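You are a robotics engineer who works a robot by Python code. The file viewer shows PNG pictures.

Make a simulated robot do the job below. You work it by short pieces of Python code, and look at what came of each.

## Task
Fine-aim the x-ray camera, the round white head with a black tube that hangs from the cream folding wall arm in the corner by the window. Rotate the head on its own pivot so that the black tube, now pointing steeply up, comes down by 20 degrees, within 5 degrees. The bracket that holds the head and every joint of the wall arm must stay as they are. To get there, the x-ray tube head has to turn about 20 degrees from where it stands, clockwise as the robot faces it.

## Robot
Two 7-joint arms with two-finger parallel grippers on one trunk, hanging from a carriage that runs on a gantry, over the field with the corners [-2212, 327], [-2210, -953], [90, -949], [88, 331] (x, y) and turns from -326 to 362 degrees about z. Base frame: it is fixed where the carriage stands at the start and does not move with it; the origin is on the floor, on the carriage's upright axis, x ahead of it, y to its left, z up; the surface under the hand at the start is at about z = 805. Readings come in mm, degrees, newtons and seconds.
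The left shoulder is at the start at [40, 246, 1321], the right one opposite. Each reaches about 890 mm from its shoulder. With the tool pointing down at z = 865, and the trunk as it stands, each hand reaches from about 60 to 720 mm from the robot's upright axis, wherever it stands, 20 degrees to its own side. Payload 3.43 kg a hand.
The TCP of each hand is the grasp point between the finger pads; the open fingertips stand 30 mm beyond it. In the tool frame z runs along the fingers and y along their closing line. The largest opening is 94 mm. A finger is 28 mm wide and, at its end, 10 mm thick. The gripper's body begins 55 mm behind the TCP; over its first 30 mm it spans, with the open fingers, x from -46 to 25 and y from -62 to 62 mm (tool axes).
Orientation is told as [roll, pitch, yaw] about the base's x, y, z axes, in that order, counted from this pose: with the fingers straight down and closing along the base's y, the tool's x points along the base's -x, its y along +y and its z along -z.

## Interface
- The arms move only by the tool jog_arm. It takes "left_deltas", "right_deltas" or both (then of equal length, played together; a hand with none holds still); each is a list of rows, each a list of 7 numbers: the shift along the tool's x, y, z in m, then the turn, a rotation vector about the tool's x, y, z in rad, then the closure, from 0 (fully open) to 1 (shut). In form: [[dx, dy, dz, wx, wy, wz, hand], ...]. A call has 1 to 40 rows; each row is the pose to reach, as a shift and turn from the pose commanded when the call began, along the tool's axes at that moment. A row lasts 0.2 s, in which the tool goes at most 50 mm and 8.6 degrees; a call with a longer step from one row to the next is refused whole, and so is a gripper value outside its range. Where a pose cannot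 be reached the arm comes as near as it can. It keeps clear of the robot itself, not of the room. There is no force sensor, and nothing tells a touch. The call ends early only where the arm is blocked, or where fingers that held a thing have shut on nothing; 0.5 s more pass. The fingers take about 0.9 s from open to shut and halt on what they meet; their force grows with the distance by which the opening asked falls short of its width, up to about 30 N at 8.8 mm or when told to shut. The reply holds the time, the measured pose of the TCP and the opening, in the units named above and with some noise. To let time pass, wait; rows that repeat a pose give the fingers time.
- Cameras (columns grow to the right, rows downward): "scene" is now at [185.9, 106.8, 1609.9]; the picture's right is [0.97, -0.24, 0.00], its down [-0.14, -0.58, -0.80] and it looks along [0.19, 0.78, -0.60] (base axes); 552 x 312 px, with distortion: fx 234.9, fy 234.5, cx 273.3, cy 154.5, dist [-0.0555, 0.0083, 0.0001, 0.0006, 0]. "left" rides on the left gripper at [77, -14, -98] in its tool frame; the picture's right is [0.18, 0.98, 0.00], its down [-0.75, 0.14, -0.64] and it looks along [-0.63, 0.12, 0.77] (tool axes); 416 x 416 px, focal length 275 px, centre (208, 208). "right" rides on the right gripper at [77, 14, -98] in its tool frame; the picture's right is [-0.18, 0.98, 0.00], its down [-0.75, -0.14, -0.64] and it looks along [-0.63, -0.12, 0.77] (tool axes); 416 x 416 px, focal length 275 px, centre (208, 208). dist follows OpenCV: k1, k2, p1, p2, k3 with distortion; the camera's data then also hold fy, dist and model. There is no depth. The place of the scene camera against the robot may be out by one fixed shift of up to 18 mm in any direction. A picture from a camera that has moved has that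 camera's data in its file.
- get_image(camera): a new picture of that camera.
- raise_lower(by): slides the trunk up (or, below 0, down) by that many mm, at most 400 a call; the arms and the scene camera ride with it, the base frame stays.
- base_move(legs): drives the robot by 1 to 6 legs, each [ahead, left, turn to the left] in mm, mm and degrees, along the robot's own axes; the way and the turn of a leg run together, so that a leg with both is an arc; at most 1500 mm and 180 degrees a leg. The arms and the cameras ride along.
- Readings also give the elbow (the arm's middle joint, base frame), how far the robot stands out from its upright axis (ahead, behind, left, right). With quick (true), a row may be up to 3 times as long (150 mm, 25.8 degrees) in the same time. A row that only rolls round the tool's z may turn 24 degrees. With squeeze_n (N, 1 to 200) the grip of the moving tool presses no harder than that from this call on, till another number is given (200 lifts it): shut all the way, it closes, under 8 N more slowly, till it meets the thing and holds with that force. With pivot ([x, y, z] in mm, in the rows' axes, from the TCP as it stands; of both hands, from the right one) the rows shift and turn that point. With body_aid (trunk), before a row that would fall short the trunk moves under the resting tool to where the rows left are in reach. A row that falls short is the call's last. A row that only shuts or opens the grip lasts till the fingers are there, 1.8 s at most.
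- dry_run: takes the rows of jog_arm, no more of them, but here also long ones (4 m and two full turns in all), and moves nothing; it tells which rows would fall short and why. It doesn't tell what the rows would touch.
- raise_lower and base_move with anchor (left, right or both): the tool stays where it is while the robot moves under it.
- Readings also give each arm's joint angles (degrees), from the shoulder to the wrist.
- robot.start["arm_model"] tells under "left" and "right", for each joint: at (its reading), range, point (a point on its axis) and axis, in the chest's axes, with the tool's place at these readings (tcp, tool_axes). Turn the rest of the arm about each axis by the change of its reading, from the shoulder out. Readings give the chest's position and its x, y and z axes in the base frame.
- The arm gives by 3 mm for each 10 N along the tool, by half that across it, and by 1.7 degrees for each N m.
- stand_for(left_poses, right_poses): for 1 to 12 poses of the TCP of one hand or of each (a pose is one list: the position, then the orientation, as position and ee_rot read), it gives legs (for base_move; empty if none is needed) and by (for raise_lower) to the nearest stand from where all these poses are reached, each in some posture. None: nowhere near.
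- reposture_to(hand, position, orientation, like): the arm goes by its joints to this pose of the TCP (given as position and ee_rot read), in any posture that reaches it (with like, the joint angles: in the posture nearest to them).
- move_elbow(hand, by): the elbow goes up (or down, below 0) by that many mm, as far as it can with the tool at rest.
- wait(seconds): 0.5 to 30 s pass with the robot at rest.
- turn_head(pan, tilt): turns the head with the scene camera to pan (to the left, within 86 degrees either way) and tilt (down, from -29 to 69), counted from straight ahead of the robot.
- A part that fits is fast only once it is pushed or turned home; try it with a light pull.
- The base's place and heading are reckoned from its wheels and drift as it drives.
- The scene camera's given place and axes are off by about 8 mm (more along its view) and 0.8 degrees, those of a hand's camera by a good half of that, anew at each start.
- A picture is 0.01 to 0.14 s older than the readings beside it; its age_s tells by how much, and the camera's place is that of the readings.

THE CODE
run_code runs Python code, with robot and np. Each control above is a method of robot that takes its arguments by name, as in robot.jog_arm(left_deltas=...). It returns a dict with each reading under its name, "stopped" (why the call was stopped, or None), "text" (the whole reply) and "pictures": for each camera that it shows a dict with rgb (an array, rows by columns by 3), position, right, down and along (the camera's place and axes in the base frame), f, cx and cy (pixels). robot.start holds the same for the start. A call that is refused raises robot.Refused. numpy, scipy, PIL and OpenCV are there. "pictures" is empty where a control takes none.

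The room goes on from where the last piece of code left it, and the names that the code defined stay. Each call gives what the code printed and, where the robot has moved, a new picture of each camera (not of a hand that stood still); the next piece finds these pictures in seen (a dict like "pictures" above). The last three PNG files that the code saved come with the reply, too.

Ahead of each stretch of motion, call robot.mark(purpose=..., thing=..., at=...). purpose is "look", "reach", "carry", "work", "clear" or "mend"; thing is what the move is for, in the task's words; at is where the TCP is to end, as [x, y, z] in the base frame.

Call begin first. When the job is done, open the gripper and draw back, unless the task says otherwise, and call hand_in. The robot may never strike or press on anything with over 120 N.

Request:
begin()

```text
The code runs in /workdir/runs/start0.
time_s: 0.0
left_position: [514.1, 124.4, 1409.4]
left_ee_rot: [-0.1, 0.0, 0.0]
left_opening: 94.1
left_joint angles: [150.5, -0.3, -141.6, 67.9, -83.6, 72.3, 131.3]
left_elbow: [227.4, 224.3, 1601.2]
right_position: [517.9, -443.7, 1383.9]
right_ee_rot: [0.0, 0.1, 0.0]
right_opening: 94.1
right_joint angles: [145.3, 5.9, 133.7, 63.3, 83.7, 69.2, -139.5]
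right_elbow: [249.1, -307.7, 1581.7]
trunk travel left (down, up): [-474.0, 307.0]
robot x, y, heading: [-1.1, 1.3, 0.3]
stands out: [572.0, 94.0, 315.0, 552.0]
chest position: [0.3, 0.3, 1320.4]
chest axes: [[1.0, 0.0, 0.0], [0.0, 1.0, 0.0], [0.0, 0.0, 1.0]]
head pan, tilt: [76.3, 36.8]
at 0 s; pictures: scene, right, left
```

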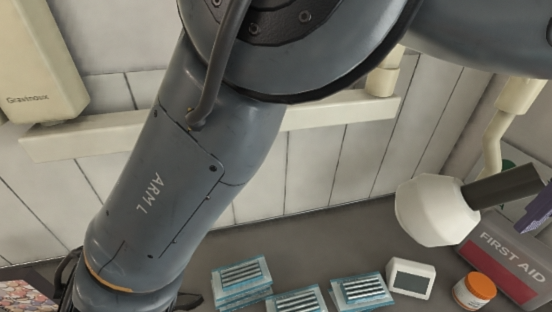

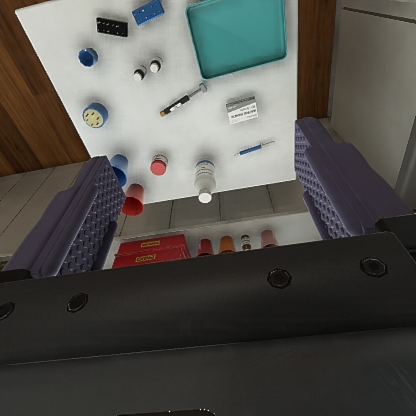

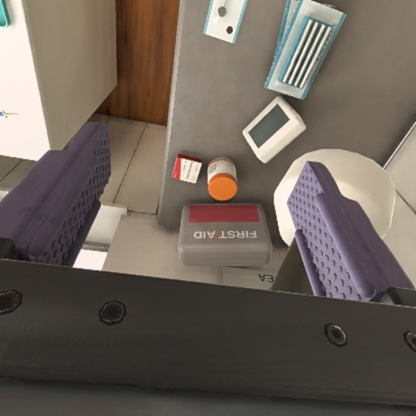

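```python
s=robot.start
for k,v in s.items():
    if k not in('pictures','text'): print(k,v)
from PIL import Image
for c,p in s['pictures'].items():
    print(c,{k:v for k,v in p.items() if k!='rgb'})
    Image.fromarray(p['rgb']).resize((p['rgb'].shape[1]*3,p['rgb'].shape[0]*3),Image.LANCZOS).save(c+'0.png')
```

```text
stopped None
time_s 0.0
left_position [514.1, 124.4, 1409.4]
left_ee_rot [-0.1, 0.0, 0.0]
left_opening 94.1
left_joint angles [150.5, -0.3, -141.6, 67.9, -83.6, 72.3, 131.3]
left_elbow [227.4, 224.3, 1601.2]
right_position [517.9, -443.7, 1383.9]
right_ee_rot [0.0, 0.1, 0.0]
right_opening 94.1
right_joint angles [145.3, 5.9, 133.7, 63.3, 83.7, 69.2, -139.5]
right_elbow [249.1, -307.7, 1581.7]
trunk travel left (down, up) [-474.0, 307.0]
robot x, y, heading [-1.1, 1.3, 0.3]
stands out [572.0, 94.0, 315.0, 552.0]
chest position [0.3, 0.3, 1320.4]
chest axes [[1.0, 0.0, 0.0], [0.0, 1.0, 0.0], [0.0, 0.0, 1.0]]
head pan, tilt [76.3, 36.8]
arm_model {'left': {'at': [150.47, -0.27, -141.63, 67.92, -83.65, 72.26, 131.3], 'range': [[-66.0, 170.0], [-23.0, 147.0], [-147.0, 147.0], [2.0, 144.0], [-84.0, 84.0], [-115.0, 115.0], [-172.0, 172.0]], 'point': [[40.0, 173.2, 0.0], [40.0, 246.2, 0.0], [90.1, 245.7, 88.5], [228.3, 225.2, 282.6], [465.6, 69.1, 303.0], [514.7, 125.0, 279.2], [514.7, 125.0, 224.2]], 'axis': [[0.0, -1.0, 0.0], [-0.8701, 0.0, 0.493], [-0.4929, 0.0047, -0.87], [0.5419, 0.784, -0.3028], [-0.2009, -0.229, -0.9525], [-0.7511, 0.6601, -0.0003], [-0.0003, 0.0002, 1.0]], 'slides': [False, False, False, False, False, False, False], 'tcp': [514.8, 124.9, 89.2], 'tool_axes': [[-1.0, 0.0001, -0.0003], [0.0001, 1.0, -0.0002], [0.0003, -0.0002, -1.0]]}, 'right': {'at': [145.25, 5.92, 133.71, 63.29, 83.65, 69.17, -139.49], 'range': [[-66.0, 170.0], [-23.0, 147.0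], [-147.0, 147.0], [2.0, 144.0], [-84.0, 84.0], [-115.0, 115.0], [-172.0, 172.0]], 'point': [[40.0, -173.2, 0.0], [40.0, -246.2, 0.0], [97.6, -256.7, 83.1], [248.5, -303.6, 262.7], [461.9, -491.2, 280.8], [517.5, -443.8, 253.0], [517.5, -443.8, 198.0]], 'axis': [[0.0, -1.0, 0.0], [0.8217, 0.0, -0.57], [0.5669, -0.1031, 0.8173], [0.6345, 0.6874, -0.3535], [0.2703, 0.2311, 0.9346], [-0.6496, 0.7603, -0.0002], [0.0001, -0.0002, -1.0]], 'slides': [False, False, False, False, False, False, False], 'tcp': [517.5, -443.8, 63.0], 'tool_axes': [[-1.0, -0.0001, -0.0001], [-0.0001, 1.0, -0.0002], [0.0001, -0.0002, -1.0]]}}
scene {'position': array([ 185.9,  106.8, 1609.9]), 'right': array([ 0.9718, -0.236 ,  0.    ]), 'down': array([-0.1414, -0.5821, -0.8007]), 'along': array([ 0.189 ,  0.7781, -0.599 ]), 'f': 234.9, 'cx': 273.3, 'cy': 154.5, 'fy': 234.5, 'dist': array([-0.0555,  0.0083,  0.0001,  0.0006,  0.    ]), 'model': 'radial', 'age_s': 0.05}
right {'position': array([ 439.5, -429.3, 1481.7]), 'right': array([ 1.853e-01,  9.826e-01, -3.000e-04]), 'down': array([ 0.7537, -0.142 ,  0.6417]), 'along': array([ 0.6305, -0.1192, -0.767 ]), 'f': 274.9, 'cx': 208.0, 'cy': 208.0, 'age_s': 0.043}
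left {'position': array([ 439.3,  111.3, 1508.6]), 'right': array([-0.1846,  0.9828,  0.    ]), 'down': array([0.7534, 0.1415, 0.6422]), 'along': array([ 0.6312,  0.1185, -0.7665]), 'f': 274.9, 'cx': 208.0, 'cy': 208.0, 'age_s': 0.04}
at 0 s; pictures: scene0.png, right0.png, left0.png
```

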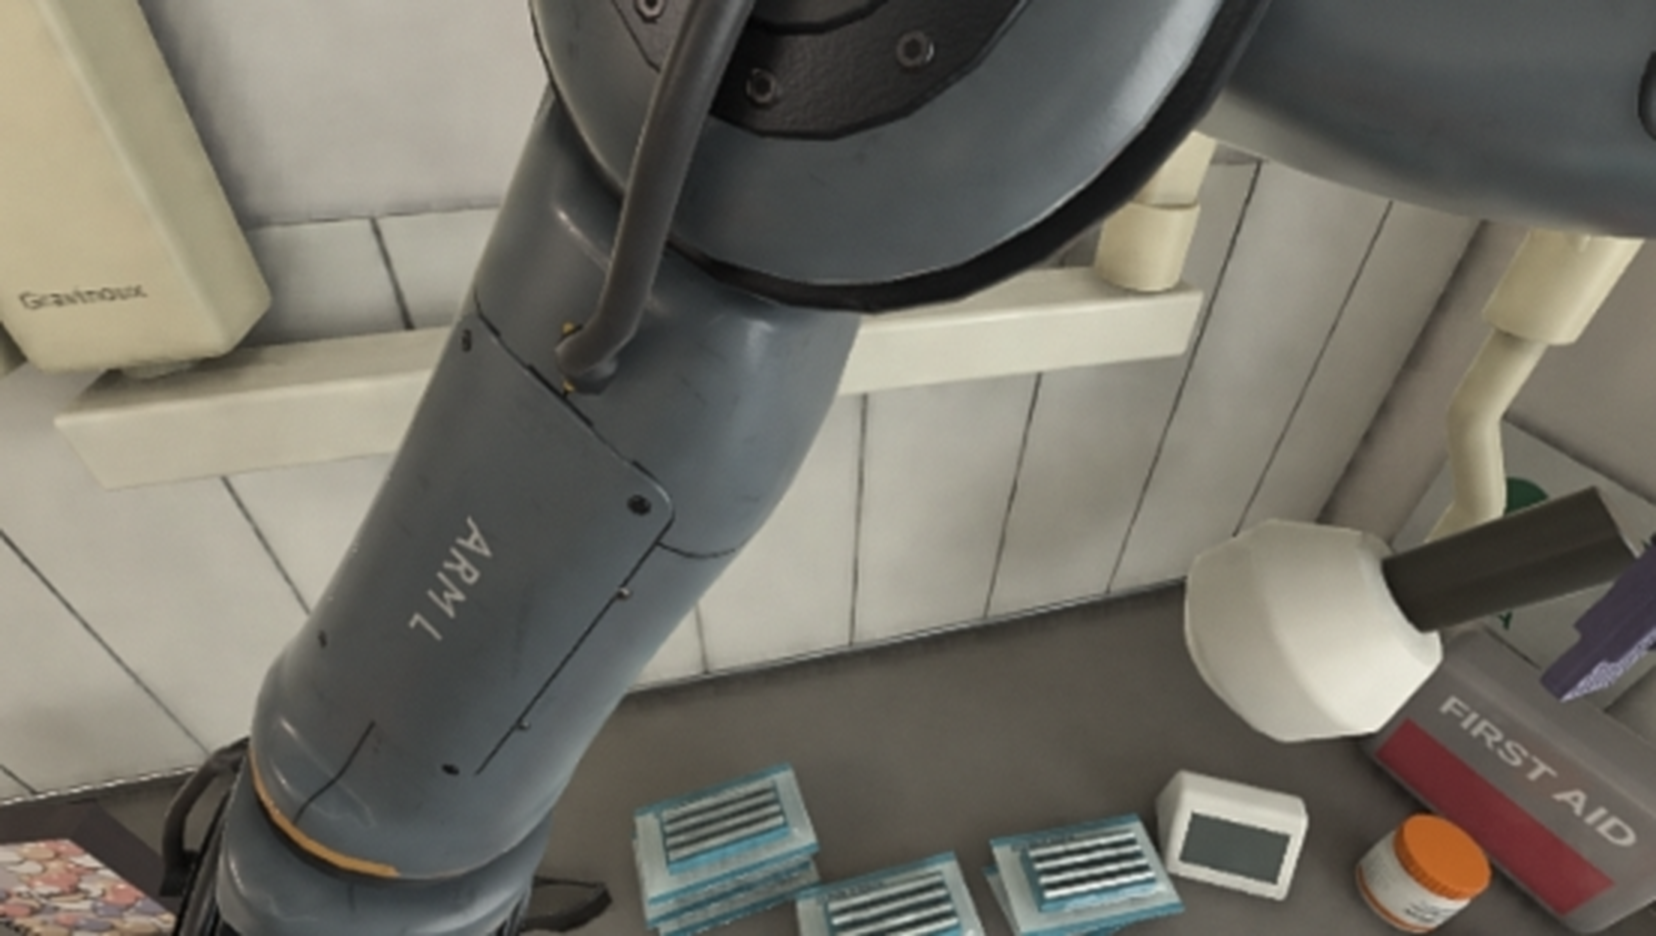

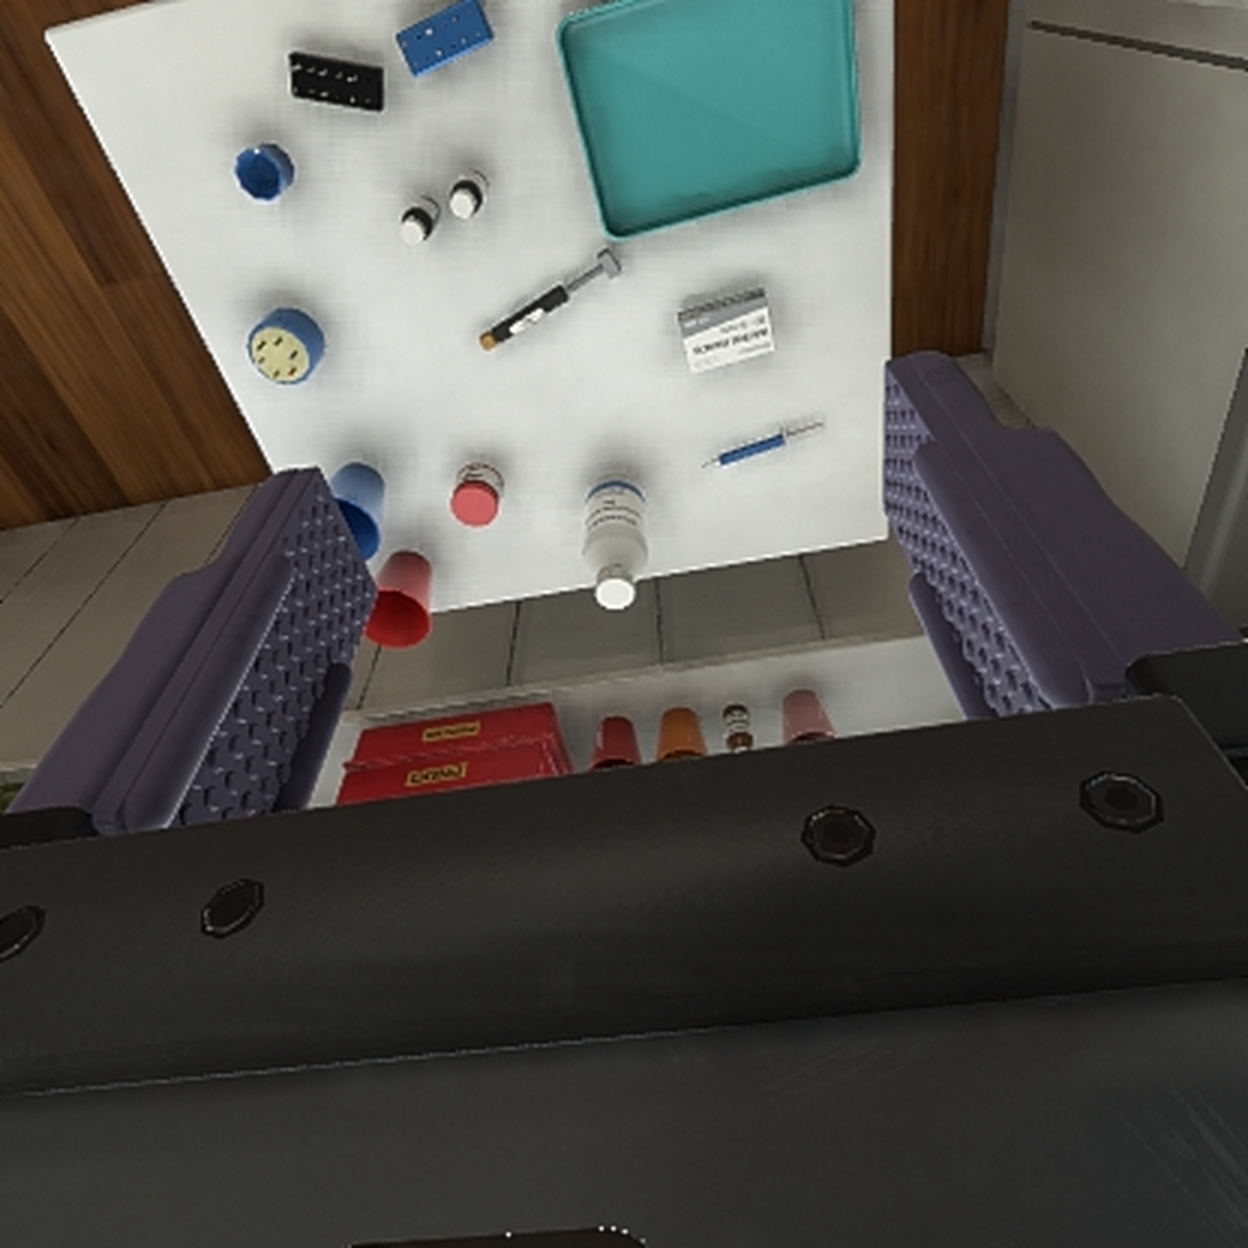

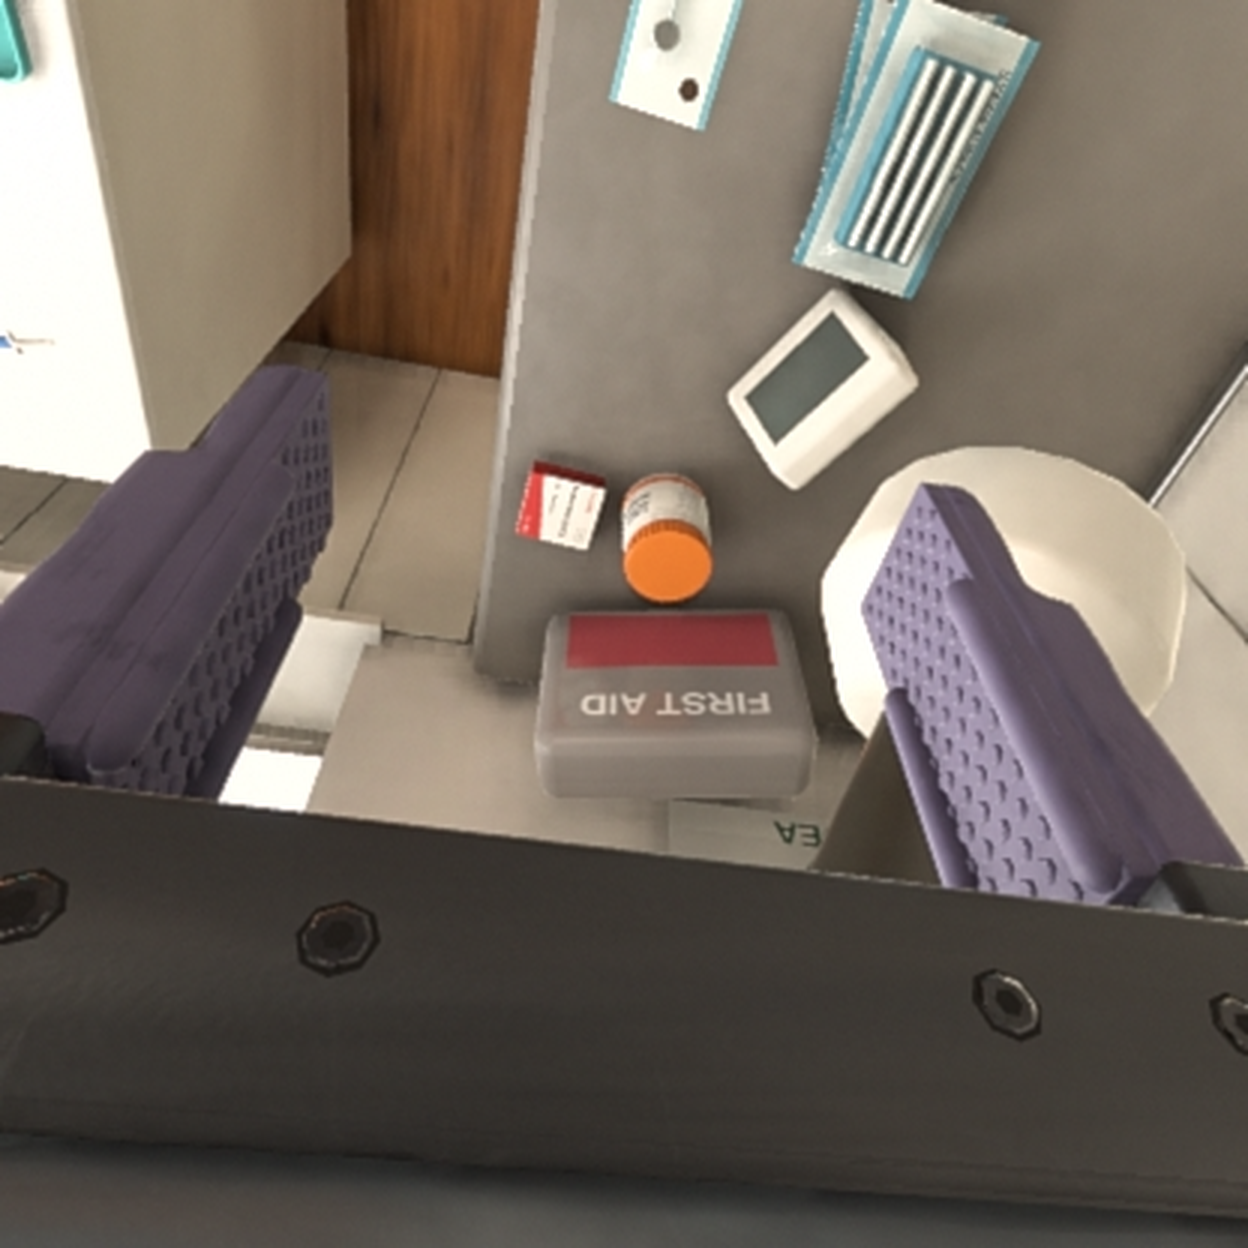

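```python
import cv2
P0=robot.start['pictures']
def save(p,name,k=3,box=None):
    im=Image.fromarray(p['rgb'])
    if box: im=im.crop(box)
    im.resize((im.width*k,im.height*k),Image.LANCZOS).save(name)
robot.mark(purpose="look",thing="x-ray tube head",at=[514,124,1409])
r=robot.turn_head(pan=24,tilt=28)
print(r['text'])
p1=robot.get_image(camera='scene')['pictures']['scene']
print({k:v for k,v in p1.items() if k!='rgb'})
save(p1,'s1.png')
```

```text
time_s: 1.6
left_position: [514.1, 124.5, 1409.4]
left_ee_rot: [-0.1, 0.0, 0.0]
left_opening: 94.1
left_joint angles: [150.5, -0.3, -141.6, 67.9, -83.6, 72.3, 131.3]
left_elbow: [227.4, 224.3, 1601.2]
right_position: [517.9, -443.7, 1383.9]
right_ee_rot: [0.0, 0.1, 0.0]
right_opening: 94.1
right_joint angles: [145.3, 5.9, 133.7, 63.3, 83.7, 69.2, -139.5]
right_elbow: [249.1, -307.7, 1581.7]
trunk travel left (down, up): [-474.0, 307.0]
robot x, y, heading: [-1.1, 1.3, 0.3]
stands out: [572.0, 94.0, 315.0, 552.0]
chest position: [0.3, 0.3, 1320.4]
chest axes: [[1.0, 0.0, 0.0], [0.0, 1.0, 0.0], [0.0, 0.0, 1.0]]
head pan, tilt: [23.9, 28.0]
{'position': array([ 266.3,   47.2, 1627.3]), 'right': array([ 0.4057, -0.914 ,  0.    ]), 'down': array([-0.429 , -0.1904, -0.883 ]), 'along': array([ 0.8071,  0.3583, -0.4693]), 'f': 234.9, 'cx': 273.3, 'cy': 154.5, 'fy': 234.5, 'dist': array([-0.0555,  0.0083,  0.0001,  0.0006,  0.    ]), 'model': 'radial', 'age_s': 0.021}
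at 2 s; pictures: scene, s1.png
```

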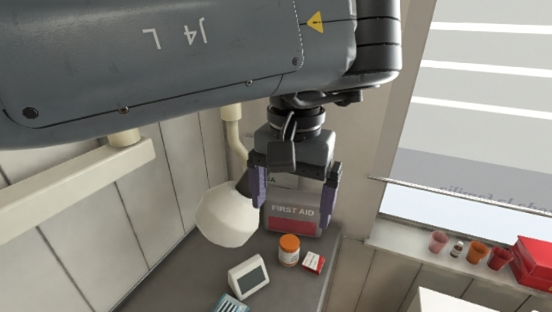

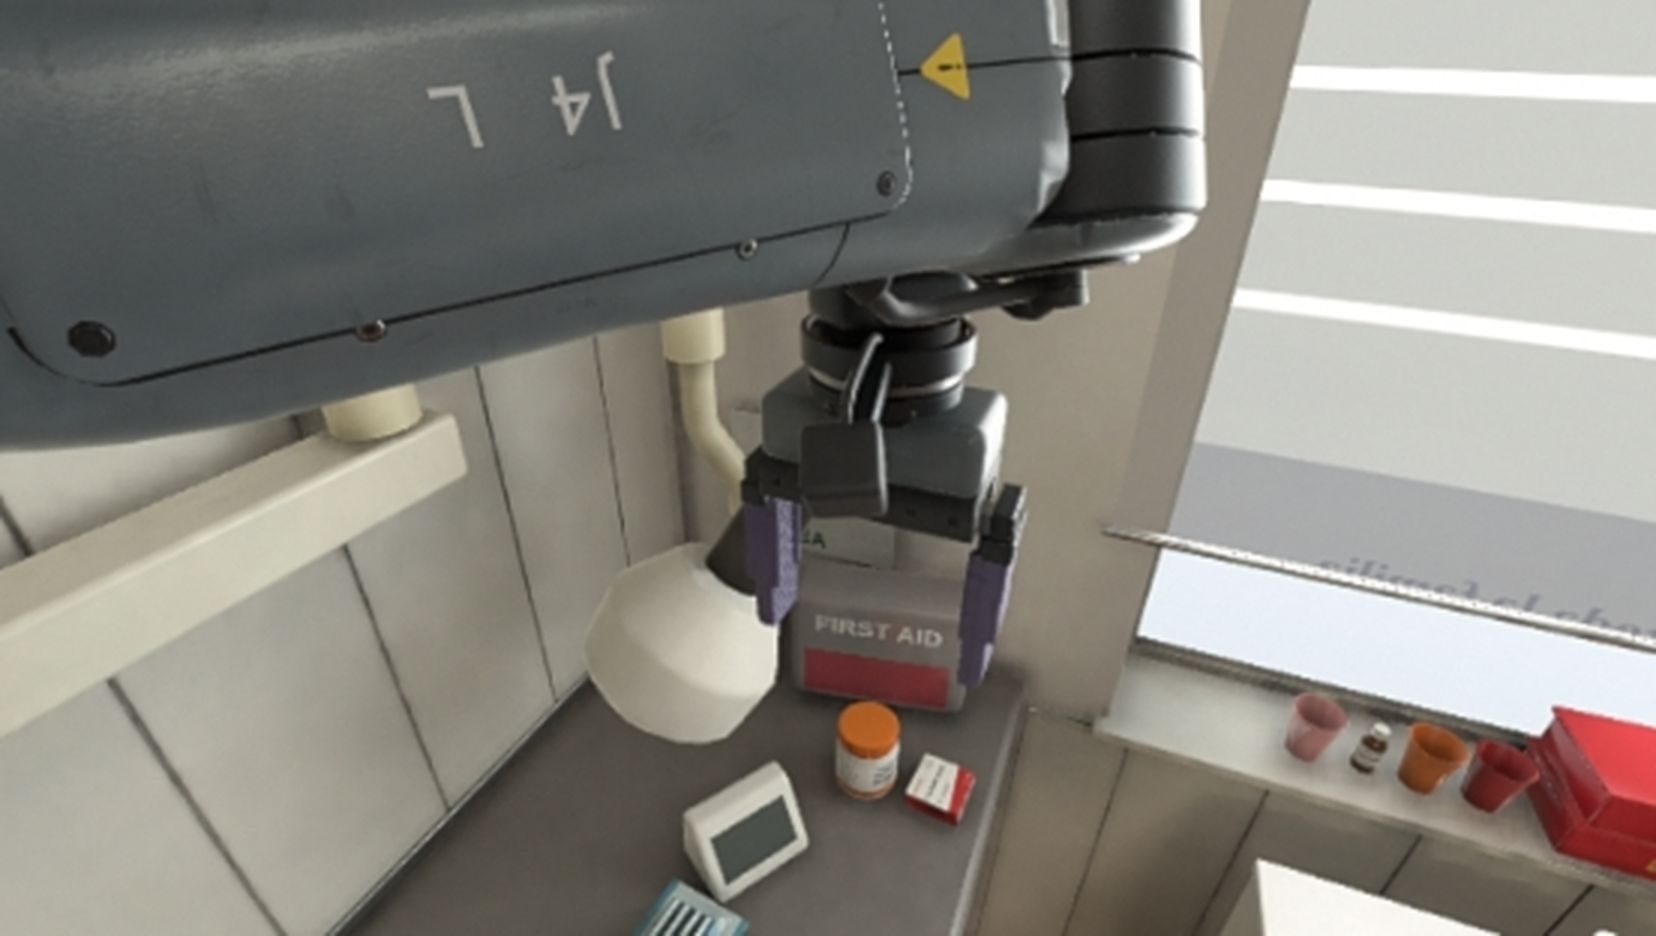

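```python
def avg(cam,n=5):
    ps=[robot.get_image(camera=cam)['pictures'][cam] for _ in range(n)]
    p=dict(ps[0]); p['rgb']=np.mean([q['rgb'] for q in ps],0).round().astype(np.uint8); return p
def ray(p,u,v):
    if 'dist' in p:
        K=np.array([[p['f'],0,p['cx']],[0,p['fy'],p['cy']],[0,0,1]])
        x,y=cv2.undistortPoints(np.array([[[u,v]]],float),K,np.array(p['dist']))[0,0]
    else: x,y=(u-p['cx'])/p['f'],(v-p['cy'])/p['f']
    d=p['along']+x*p['right']+y*p['down']; return np.array(p['position']),d/np.linalg.norm(d)
def proj(p,X):
    X=np.atleast_2d(X)-p['position']; z=X@p['along']; x=X@p['right']/z; y=X@p['down']/z
    if 'dist' in p:
        k1,k2,a,b,k3=p['dist']; r2=x*x+y*y; s=1+k1*r2+k2*r2**2
        x,y=x*s+2*a*x*y+b*(r2+2*x*x),y*s+a*(r2+2*y*y)+2*b*x*y
    return np.stack([p['cx']+p['f']*x,p['cy']+p.get('fy',p['f'])*y],1)
def tri(*rs):
    A=np.zeros((3,3));b=np.zeros(3)
    for o,d in rs: M=np.eye(3)-np.outer(d,d);A+=M;b+=M@o
    X=np.linalg.solve(A,b); return X.round(1),[round(np.linalg.norm(np.cross(X-o,d)),1) for o,d in rs]
from PIL import ImageDraw
def zoom(p,name,box,k=8,g=1.0,step=10):
    a=(255*(p['rgb']/255.)**g).astype(np.uint8)
    im=Image.fromarray(a).crop(box); im=im.resize((im.width*k,im.height*k),Image.BICUBIC)
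    d=ImageDraw.Draw(im)
    for u in range(-(-box[0]//step)*step,box[2],step):
        x=(u-box[0]+.5)*k; d.text((x+2,0),str(u),fill=(255,0,0))
        for v in range(-(-box[1]//step)*step,box[3],step):
            y=(v-box[1]+.5)*k; d.ellipse([x-1,y-1,x+1,y+1],fill=(255,0,0))
    for v in range(-(-box[1]//step)*step,box[3],step): d.text((0,(v-box[1]+.5)*k),str(v),fill=(255,0,0))
    im.save(name); return im
p1=avg('scene'); l0=avg('left'); p0=P0['scene']
zoom(p0,'a.png',(385,65,552,260),7,0.7); zoom(p1,'b.png',(180,95,290,255),8,0.8); zoom(l0,'c.png',(255,135,416,320),7,0.7)
```

```text
at 2 s; pictures: a.png, b.png, c.png
```

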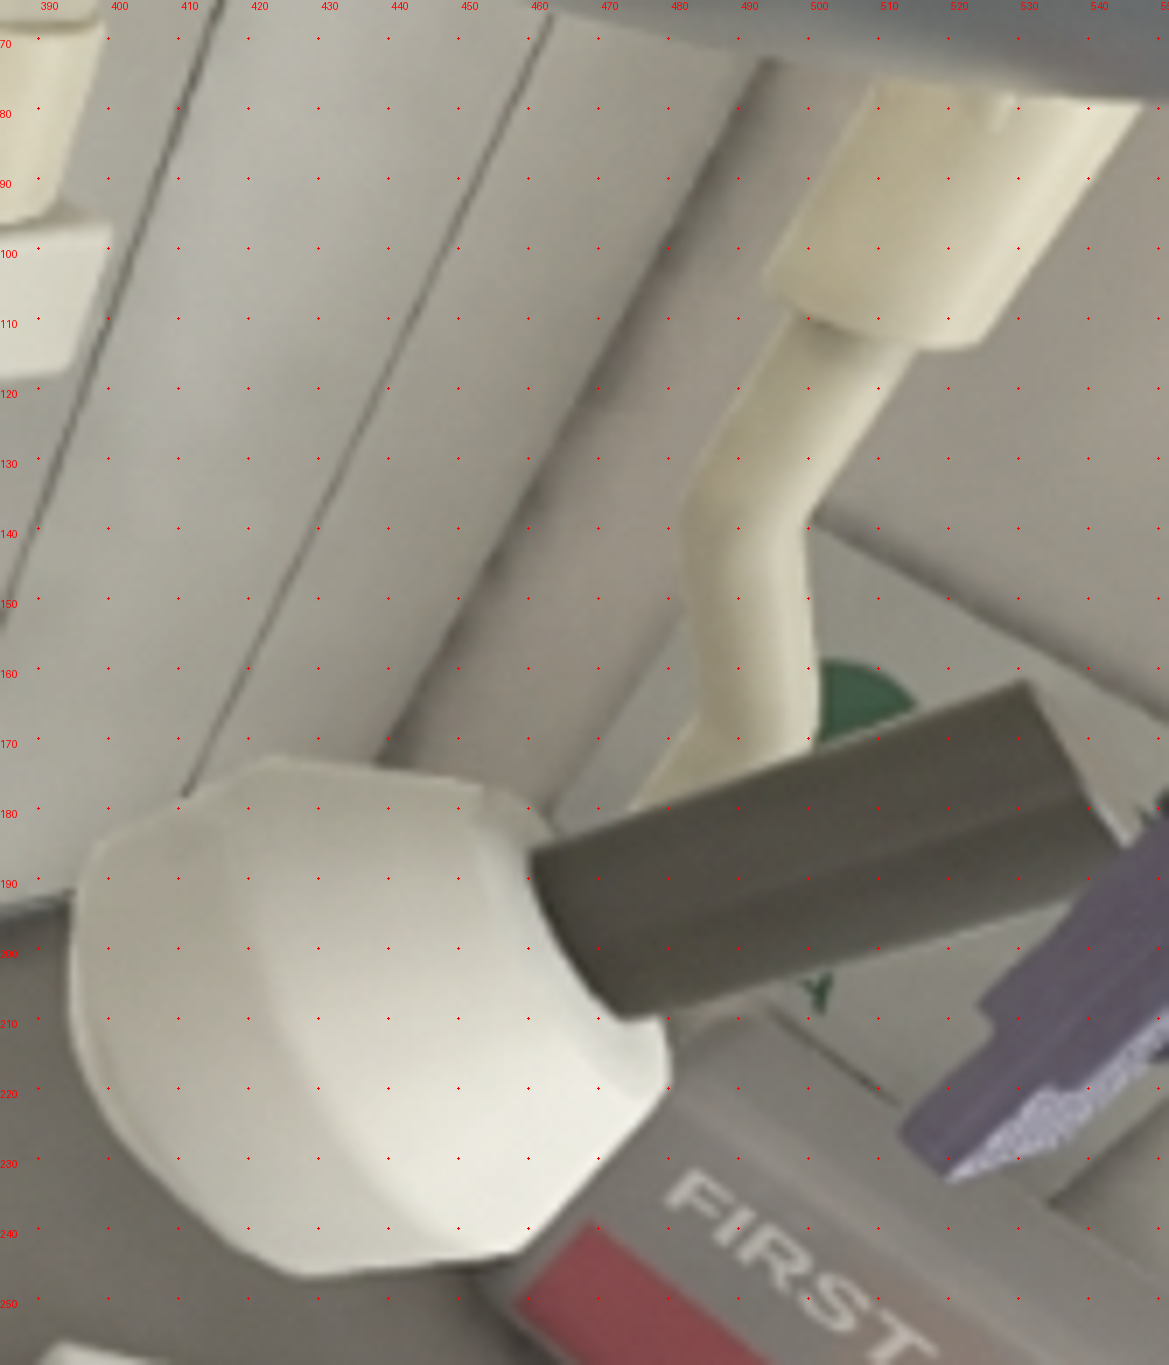

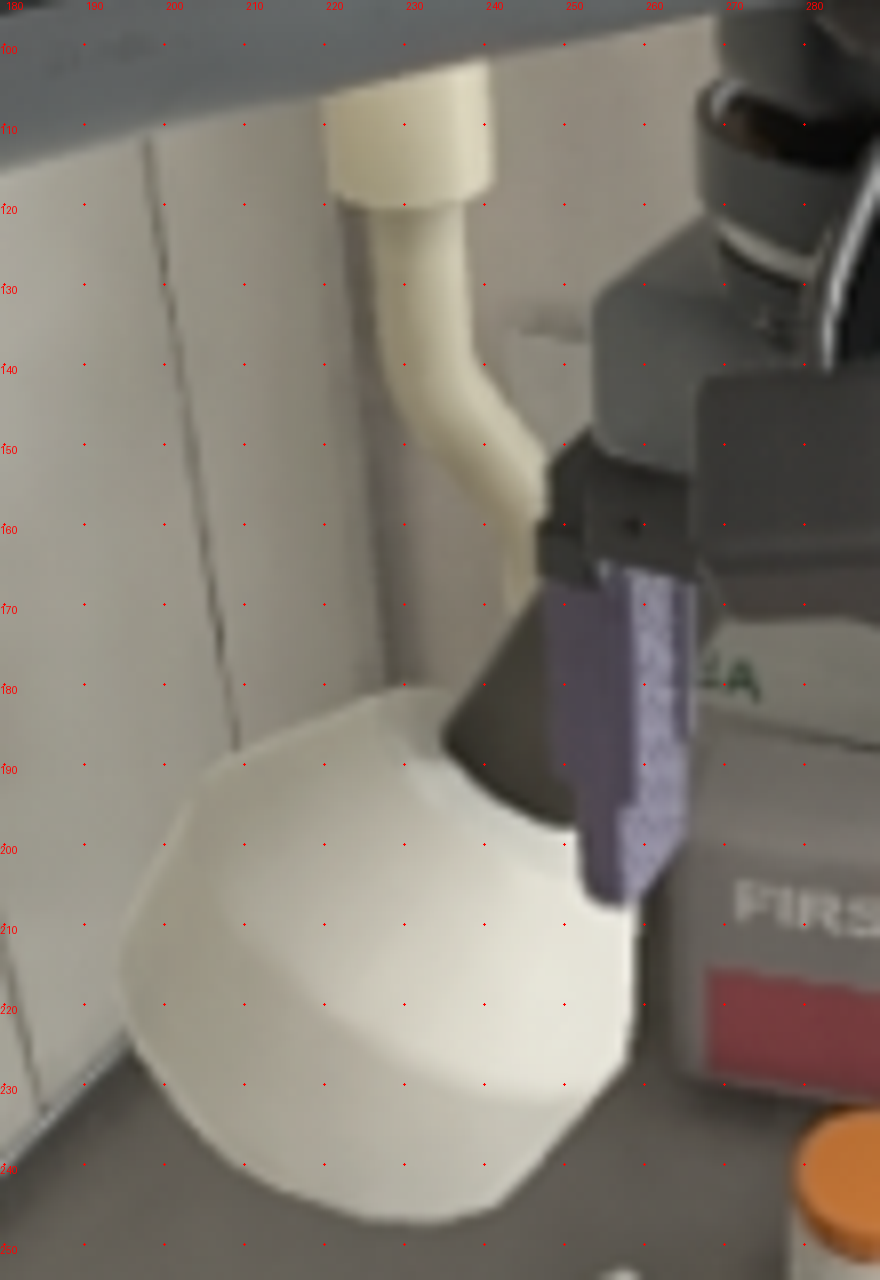

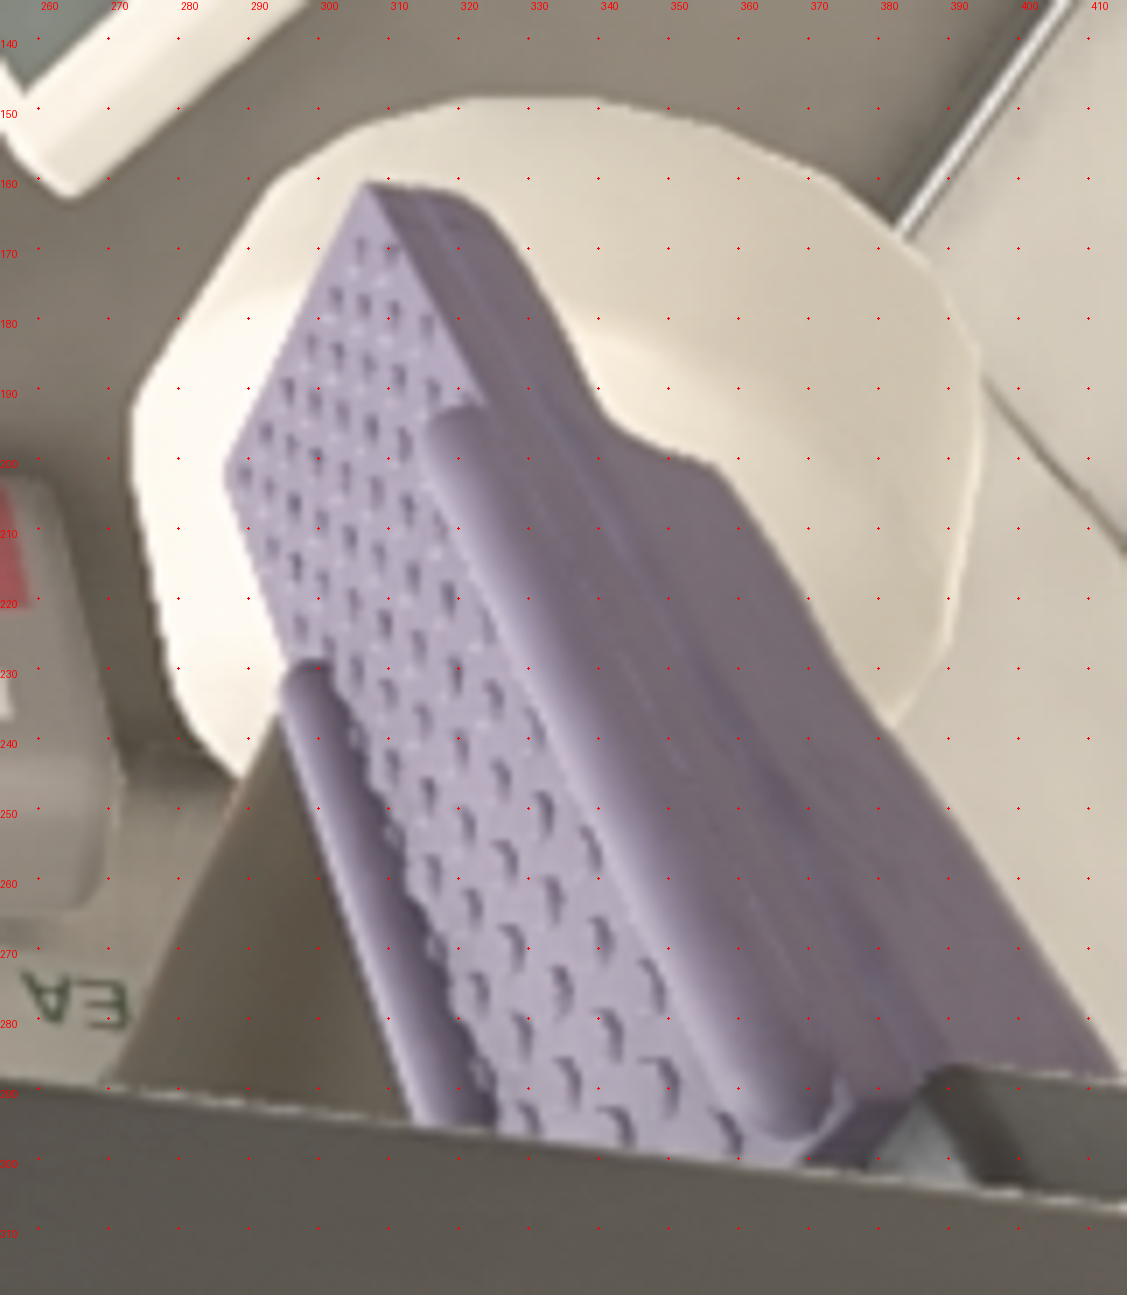

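```python
from scipy.optimize import least_squares
from scipy.spatial import ConvexHull
def Z(box,k,pts): return np.array([[box[0]+x/k-.5,box[1]+y/k-.5] for x,y in pts])
A=lambda pts:Z((385,65),7,pts); B=lambda pts:Z((180,95),8,pts); Cc=lambda pts:Z((255,135),7,pts)
print('swivel bottom',tri(ray(p0,*A([(872,305)])[0]),ray(p1,*B([(412,180)])[0])))
print('bend1',tri(ray(p0,*A([(742,515)])[0]),ray(p1,*B([(428,395)])[0])))
print('bend2',tri(ray(p0,*A([(760,735)])[0]),ray(p1,*B([(543,520)])[0])))
print('orange cap',tri(ray(p0,1443/3-.5,853/3-.5),ray(p1,868/3-.5,725/3-.5),ray(l0,667/3-.5,567/3-.5)))
obs=[ # cam, kind, pts
(p0,'head',A([(270,757),(370,766),(490,786),(200,792),(100,845),(75,900),(69,1000),(90,1090),(160,1178),(240,1250),(310,1276),(420,1268),(520,1252),(600,1170),(668,1085)])),
(p0,'tube',A([(535,851),(700,790),(850,738),(1025,681),(640,1021),(800,975),(1050,905),(1070,750),(1115,835)])),
(p0,'base',A([(530,870),(550,935),(585,990),(620,1019)])),
(p0,'ridge',A([(255,900),(280,1020),(335,1130),(400,1210),(470,1250)])),
(p1,'head',B([(400,688),(300,724),(205,772),(160,865),(122,950),(130,1030),(190,1125),(270,1190),(370,1221),(440,1223),(500,1203),(560,1140),(628,1060),(637,950)])),
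(p1,'tube',B([(443,735),(490,665),(540,595)])),
(p1,'base',B([(445,745),(480,790),(520,818),(570,830)])),
(p1,'ridge',B([(215,880),(270,965),(350,1035),(440,1085),(530,1103)])),
(l0,'head',Cc([(235,775),(175,700),(150,570),(131,415),(200,295),(272,182),(360,125),(470,97),(590,97),(720,127),(830,180),(930,265),(980,355),(975,480),(950,640),(900,715)])),
(l0,'tube',Cc([(275,720),(195,885),(110,1070)])),
]
def udir(az,el): az,el=np.radians([az,el]); return np.array([np.cos(el)*np.cos(az),np.cos(el)*np.sin(az),np.sin(el)])
def ring(C,d,s,r,n=72):
    a=np.cross(d,[0,0,1.]);a/=np.linalg.norm(a);b=np.cross(d,a);t=np.linspace(0,2*np.pi,n,endpoint=False)
    return C+s*d+r*(np.outer(np.cos(t),a)+np.outer(np.sin(t),b))
def hulld(P,q):
    h=ConvexHull(P); return (q@h.equations[:,:2].T+h.equations[:,2]).max(1)
def parts(x):
    C=x[:3];d=udir(x[3],x[4]);r0,h1,r1,h2,r2,h3,rt,L=x[5:13]
    return dict(head=np.vstack([ring(C,d,0,r0),ring(C,d,-h1,r1),ring(C,d,h2,r2),ring(C,d,h3,rt)]),tube=np.vstack([ring(C,d,h3-10,rt),ring(C,d,L,rt)]),base=ring(C,d,h3,rt),ridge=ring(C,d,0,r0),tip=ring(C,d,L,rt))
def res(x):
    pr=parts(x); return np.concatenate([hulld(proj(p,pr[k]),q) for p,k,q in obs])
x0=np.array([695,386,1138,-100,55,90,50,70,60,50,70,30,220.])
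f=least_squares(res,x0,loss='soft_l1'); x=f.x
print(x.round(1),np.sqrt(np.mean(f.fun**2))); print(np.sqrt(np.diag(np.linalg.pinv(f.jac.T@f.jac))).round(1))
```

```text
swivel bottom (array([ 878.3,  468.7, 1373.8]), [np.float64(3.7), np.float64(3.7)])
bend1 (array([ 858.7,  457.3, 1291. ]), [np.float64(0.4), np.float64(0.4)])
bend2 (array([ 909.6,  434.3, 1201.1]), [np.float64(8.6), np.float64(8.6)])
orange cap (array([860.2, 242.9, 910.2]), [np.float64(11.3), np.float64(11.0), np.float64(14.9)])
[ 758.5  419.4 1088.9  -38.4   49.3  107.6   84.    97.9   71.6   74.6
   63.1   39.6  229. ] 2.188618045858888
[4.7 4.1 6.5 3.2 1.6 2.2 3.2 2.8 6.6 5.7 5.6 1.2 5.6]
at 2 s; pictures: none, as the robot has not moved
```

```python
from scipy.spatial.transform import Rotation as Ro, Slerp
R00=np.diag([-1.,1,-1])
def rot(e): return Ro.from_euler('xyz',e,degrees=True).as_matrix()@R00
def eul(R): return Ro.from_matrix(R@R00.T).as_euler('xyz',degrees=True)
M=robot.start['arm_model']['left']
def fk(q,chest=np.array([0.3,0.3,1320.4])):
    R=np.eye(3);t=np.zeros(3);pts=[]
    for i in range(7):
        p=np.array(M['point'][i]);a=np.array(M['axis'][i]);pts.append(R@p+t+chest)
        Ri=Ro.from_rotvec(a/np.linalg.norm(a)*np.radians(q[i]-M['at'][i])).as_matrix()
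        t=t+R@(p-Ri@p);R=R@Ri
    return R@np.array(M['tcp'])+t+chest,R@np.array(M['tool_axes']).T,np.array(pts)
lo,hi=np.array(M['range']).T
def ik(p,R,q0,w=0.02):
    def e(q):
        a,b,_=fk(q);return np.r_[a-p,200*Ro.from_matrix(b@R.T).as_rotvec(),w*(q-q0)]
    f=least_squares(e,np.clip(q0,lo+.1,hi-.1),bounds=(lo,hi));return f.x,np.linalg.norm(f.fun[:6])
def frame(z,x):
    z=np.array(z,float);z/=np.linalg.norm(z);x=np.array(x,float);x-=z*(x@z);x/=np.linalg.norm(x);return np.stack([x,np.cross(z,x),z],1)
rng=np.random.default_rng(0)
for sg in(1,-1):
    print('tool x =',sg,'* tube')
    R=frame(udir(5,0),sg*udir(-85,58))
    for i in range(9):
        q0=np.array(M['at']) if i==0 else rng.uniform(lo,hi)
        q,e=ik(np.array([730,315,1260.]),R,q0)
        if e<3 or i==0: print(i,q.round(),round(e,1),fk(q)[2][3].round())
print('beam end',tri(ray(p0,1200/3-.5,293/3-.5),ray(p1,453/3-.5,417/3-.5)),tri(ray(p0,1186/3-.5,352/3-.5),ray(p1,467/3-.5,472/3-.5)))
```

```text
tool x = 1 * tube
0 [ 66.   7.  86.   2. -59.  -2.  66.] 159.7 [ 344.  316. 1185.]
3 [  39.   36.  -27.   98.    7.  -41. -172.] 0.0 [ 237.  436. 1118.]
4 [ 33.  19.  -9.  98.   3. -40. 167.] 0.0 [ 239.  354. 1066.]
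5 [-51. 147.  20.  98.  10. -52. -76.] 0.1 [ 283.  422. 1481.]
6 [  39.   36.  -27.   98.    7.  -41. -172.] 0.1 [ 237.  436. 1118.]
7 [  47.   46.  -43.   98.    9.  -43. -159.] 0.0 [ 240.  476. 1167.]
8 [  91.   56. -102.   98.   13.  -46. -124.] 0.0 [ 254.  511. 1317.]
tool x = -1 * tube
0 [ 122.   43. -147.   98.   12.  -50.   88.] 0.1 [ 274.  464. 1438.]
3 [ 58.  52. -60.  98.  11. -44.  33.] 0.0 [ 243.  498. 1214.]
4 [ 85.  57. -95.  98.  13. -46.  52.] 0.0 [ 252.  512. 1300.]
5 [ 46.  45. -41.  98.   9. -42.  20.] 0.1 [ 239.  473. 1162.]
beam end (array([ 706.1,  653.7, 1336.7]), [np.float64(1.8), np.float64(1.8)]) (array([ 683.8,  623.5, 1289.7]), [np.float64(2.4), np.float64(2.4)])
at 2 s; pictures: none, as the robot has not moved
```

```python
last=r
def cur(): return np.array(last['left_position']),rot(last['left_ee_rot'])
def rows_for(poses,g,base=None):
    p,R=base or cur()
    gs=g if hasattr(g,'__len__') else [g]*len(poses)
    return [[*(R.T@(a-p)/1000),*Ro.from_matrix(R.T@b).as_rotvec(),float(h)] for (a,b),h in zip(poses,gs)]
def line(p1,R1,n,base=None):
    p,R=base or cur(); w=Ro.from_matrix(R1@R.T).as_rotvec()
    ts=[(1-np.cos(np.pi*i/n))/2*.6+.4*i/n for i in range(1,n+1)]
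    return [(p+(np.array(p1)-p)*t,Ro.from_rotvec(w*t).as_matrix()@R) for t in ts]
def show(r): print(r['stopped'],{k:r[k] for k in('time_s','left_position','left_ee_rot','left_opening','left_joint angles','left_elbow','chest position','robot x, y, heading')})
T=[560,195,1435.];RT=rot([32,0,0]);print(RT.round(2))
rows=rows_for(line(T,RT,8),0)
d=robot.dry_run(left_deltas=rows);print(d['text'])
```

```text
[[-1.    0.    0.  ]
 [ 0.    0.85  0.53]
 [ 0.    0.53 -0.85]]
left hand would fall short: row 2, 3, 4, 5, 6, 7, 8 (row 2: joint 3, 5 at its end (1 is at the shoulder); short by 9.0 mm and 3.0 degrees; the last pose is in reach with the trunk moved by 200.0 mm; with body_aid the robot looks for a place from which the rows are in reach)
at 2 s; pictures: scene
```

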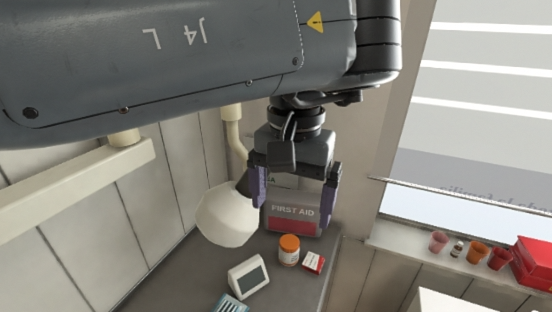

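```python
C0=np.array([715,400,1120.])
def endon(C,az,el,s,lean=0):
    d=udir(az,el);ax=udir(az+90,0);R=frame(-d,-ax)
    R=R@Ro.from_euler('y',-lean,degrees=True).as_matrix()
    return C+s*d,R
def test(bx,by,bz,h,poses,q=None):
    Rb=Ro.from_euler('z',h,degrees=True).as_matrix();q=np.array(M['at']) if q is None else q;out=[]
    for p,R in poses:
        q,e=ik(Rb.T@(p-[bx,by,bz]),Rb.T@R,q);out.append((q,e,Rb@fk(q)[2][3]+[bx,by,bz]))
    return out
for lean in(0,30,45):
  ps=[endon(C0,-88,58,s,lean) for s in(330,200)]+[endon(C0,-88,38,s,lean) for s in(200,330)]
  print('lean',lean,ps[1][1][:,2].round(2))
  for b in[(0,0,200,0),(0,0,280,0),(80,0,200,0),(80,0,280,0),(80,-150,280,0)]:
    o=test(*b,ps);print(b,[round(e) for q,e,_ in o],o[1][0].round(),o[2][0].round(),o[1][2].round())
  print(robot.stand_for(left_poses=[[*p,*eul(R)] for p,R in ps])['text'])
```

```text
lean 0 [-0.02  0.53 -0.85]
(0, 0, 200, 0) [50, 35, 62, 85] [  95.   -5. -147.   18.  -81.   25.  114.] [  86.  -14. -147.   14.  -84.    7.  118.] [ 377.  198. 1523.]
(0, 0, 280, 0) [44, 38, 72, 36] [  88.   -5. -147.   17.  -75.   23.  119.] [  79.  -14. -147.   13.  -78.    4.  122.] [ 375.  200. 1560.]
(80, 0, 200, 0) [19, 0, 38, 61] [ 106.    1. -147.   48.  -82.   26.  129.] [  99.   -7. -147.   49.  -84.   12.  139.] [ 453.  234. 1590.]
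(80, 0, 280, 0) [8, 0, 34, 58] [  97.   -0. -147.   42.  -78.   23.  132.] [  84.  -11. -147.   29.  -84.    7.  133.] [ 460.  228. 1613.]
(80, -150, 280, 0) [0, 0, 9, 31] [  97.   15. -147.   43.  -72.   17.  121.] [  77.   -3. -147.   12.  -83.    3.  116.] [ 453.  168. 1616.]
legs: [[75.0, -150.0, 0.0], [0.0, 0.0, -30.0]]
by: 0.0
lean 30 [ 0.48  0.48 -0.73]
(0, 0, 200, 0) [0, 0, 0, 0] [ 112.    8. -147.   66.  -57.   -2.  142.] [  94.   -8. -147.   41.  -73.  -10.  134.] [ 364.  279. 1620.]
(0, 0, 280, 0) [0, 0, 0, 0] [ 102.    7. -147.   60.  -54.   -6.  142.] [  77.  -13. -147.   17.  -68.  -12.  124.] [ 377.  272. 1643.]
(80, 0, 200, 0) [0, 0, 0, 0] [ 120.   14. -147.   90.  -60.   -9.  154.] [ 105.   -4. -147.   73.  -77.  -13.  155.] [ 422.  311. 1665.]
(80, 0, 280, 0) [0, 0, 0, 0] [ 110.   13. -147.   85.  -58.  -15.  155.] [  93.   -5. -147.   62.  -76.  -18.  153.] [ 444.  306. 1688.]
(80, -150, 280, 0) [0, 0, 0, 0] [ 110.   34. -147.   84.  -49.  -22.  133.] [  96.   15. -147.   72.  -66.  -30.  144.] [ 401.  274. 1675.]
legs: [[88.6, -0.5, 0.0]]
by: 0.0
lean 45 [ 0.69  0.4  -0.6 ]
(0, 0, 200, 0) [0, 0, 0, 0] [ 114.   15. -147.   80.  -48.  -22.  144.] [ 101.   -1. -147.   64.  -64.  -28.  143.] [ 354.  318. 1632.]
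(0, 0, 280, 0) [0, 0, 0, 0] [ 104.   14. -147.   74.  -45.  -27.  144.] [  88.   -3. -147.   52.  -60.  -31.  140.] [ 370.  311. 1654.]
(80, 0, 200, 0) [0, 0, 0, 0] [ 120.   20. -147.  100.  -55.  -30.  154.] [ 107.    1. -147.   86.  -74.  -32.  160.] [ 414.  345. 1662.]
(80, 0, 280, 0) [0, 0, 0, 0] [ 109.   19. -147.   94.  -51.  -37.  154.] [  94.   -0. -147.   75.  -71.  -37.  159.] [ 437.  339. 1683.]
(80, -150, 280, 0) [0, 0, 0, 0] [ 110.   44. -147.   93.  -32.  -39.  121.] [  95.   28. -140.   83.  -54.  -54.  131.] [ 369.  321. 1662.]
legs: [[88.6, -0.5, 0.0]]
by: 0.0
at 2 s; pictures: scene
```

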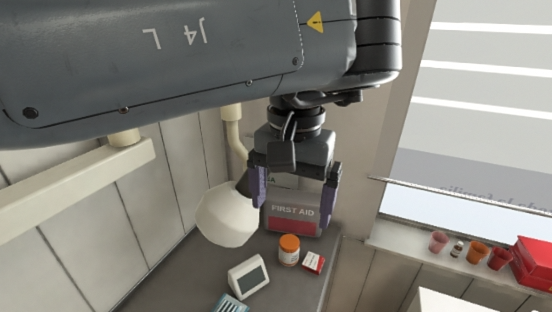

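```python
for lean in(60,75,90):
  g=endon(C0,-88,58,180,lean)
  for look in [(np.array([535,290,1285.]),endon(C0,-88,58,180,42)[1])]:
    ps=line(*look,8)
    pre=(g[0]-90*g[1][:,2],g[1]); ps+=line(*pre,5,base=look)+line(*g,3,base=pre)+[endon(C0,-88,e,180,lean) for e in(48,38)]
    ps.append((ps[-1][0]-130*ps[-1][1][:,2],ps[-1][1]))
    o=test(0,0,0,0,ps)
    print('lean',lean,[round(e) for q,e,_ in o])
    for i in(3,7,12,15,17,18):print('  ',o[i][0].round(),o[i][2].round())
    print(robot.dry_run(left_deltas=rows_for(ps,0))['text'])
```

```text
lean 60 [0, 0, 0, 0, 0, 0, 0, 0, 0, 0, 0, 0, 0, 0, 0, 0, 0, 0, 0]
   [ 154.   18. -134.  100.  -72.   31.  150.] [ 203.  329. 1607.]
   [ 154.   24. -144.  121.  -67.   -8.  158.] [ 201.  367. 1595.]
   [ 147.   24. -147.  109.  -51.  -25.  146.] [ 233.  369. 1573.]
   [ 135.   24. -147.   93.  -43.  -26.  135.] [ 282.  371. 1525.]
   [ 127.   11. -147.   89.  -56.  -34.  136.] [ 325.  292. 1501.]
   [ 138.    6. -140.  111.  -74.  -30.  158.] [ 283.  263. 1558.]
every row is in reach
lean 75 [0, 0, 0, 0, 0, 0, 0, 0, 0, 0, 0, 0, 0, 0, 0, 0, 0, 0, 0]
   [ 154.   18. -134.  100.  -72.   31.  150.] [ 203.  329. 1607.]
   [ 154.   24. -144.  121.  -67.   -8.  158.] [ 201.  367. 1595.]
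   [ 143.   39. -147.  118.  -37.  -49.  129.] [ 225.  446. 1525.]
   [ 133.   35. -147.  100.  -24.  -43.  119.] [ 270.  426. 1497.]
   [ 126.   23. -146.   97.  -34.  -52.  116.] [ 313.  363. 1487.]
   [ 134.   19. -141.  121.  -71.  -56.  154.] [ 291.  339. 1531.]
every row is in reach
lean 90 [0, 0, 0, 0, 0, 0, 0, 0, 0, 0, 0, 0, 0, 0, 0, 0, 0, 0, 0]
   [ 154.   18. -134.  100.  -72.   31.  150.] [ 203.  329. 1607.]
   [ 154.   24. -144.  121.  -67.   -8.  158.] [ 201.  367. 1595.]
   [ 128.   59. -147.  120.   22.  -55.   67.] [ 207.  527. 1417.]
   [ 120.   49. -140.  101.   13.  -47.   79.] [ 259.  488. 1420.]
   [ 119.   38. -147.  100.   16.  -55.   67.] [ 297.  440. 1431.]
   [ 116.   52. -147.  125.   51.  -64.   24.] [ 250.  505. 1392.]
every row is in reach
at 2 s; pictures: scene
```

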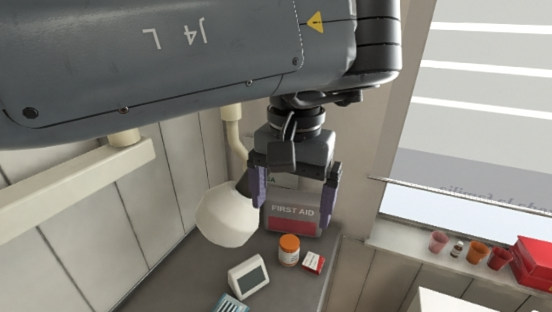

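```python
look=(np.array([530,285,1300.]),endon(C0,-88,58,180,42)[1])
robot.mark(purpose="reach",thing="black tube of the x-ray head",at=look[0].tolist())
last=robot.jog_arm(left_deltas=rows_for(line(*look,10),0));show(last)
l1=avg('left');p2=avg('scene')
save(l1,'a.png');save(p2,'b.png')
```

```text
None {'time_s': 4.0, 'left_position': [530.4, 286.5, 1300.9], 'left_ee_rot': [40.4, -34.6, -23.7], 'left_opening': 94.1, 'left_joint angles': [152.5, 27.7, -137.4, 120.8, -73.4, -7.9, 156.3], 'left_elbow': [205.1, 382.5, 1584.6], 'chest position': [0.2, 0.4, 1320.3], 'robot x, y, heading': [-1.1, 1.3, 0.3]}
at 4 s; pictures: scene, left, a.png, b.png
```

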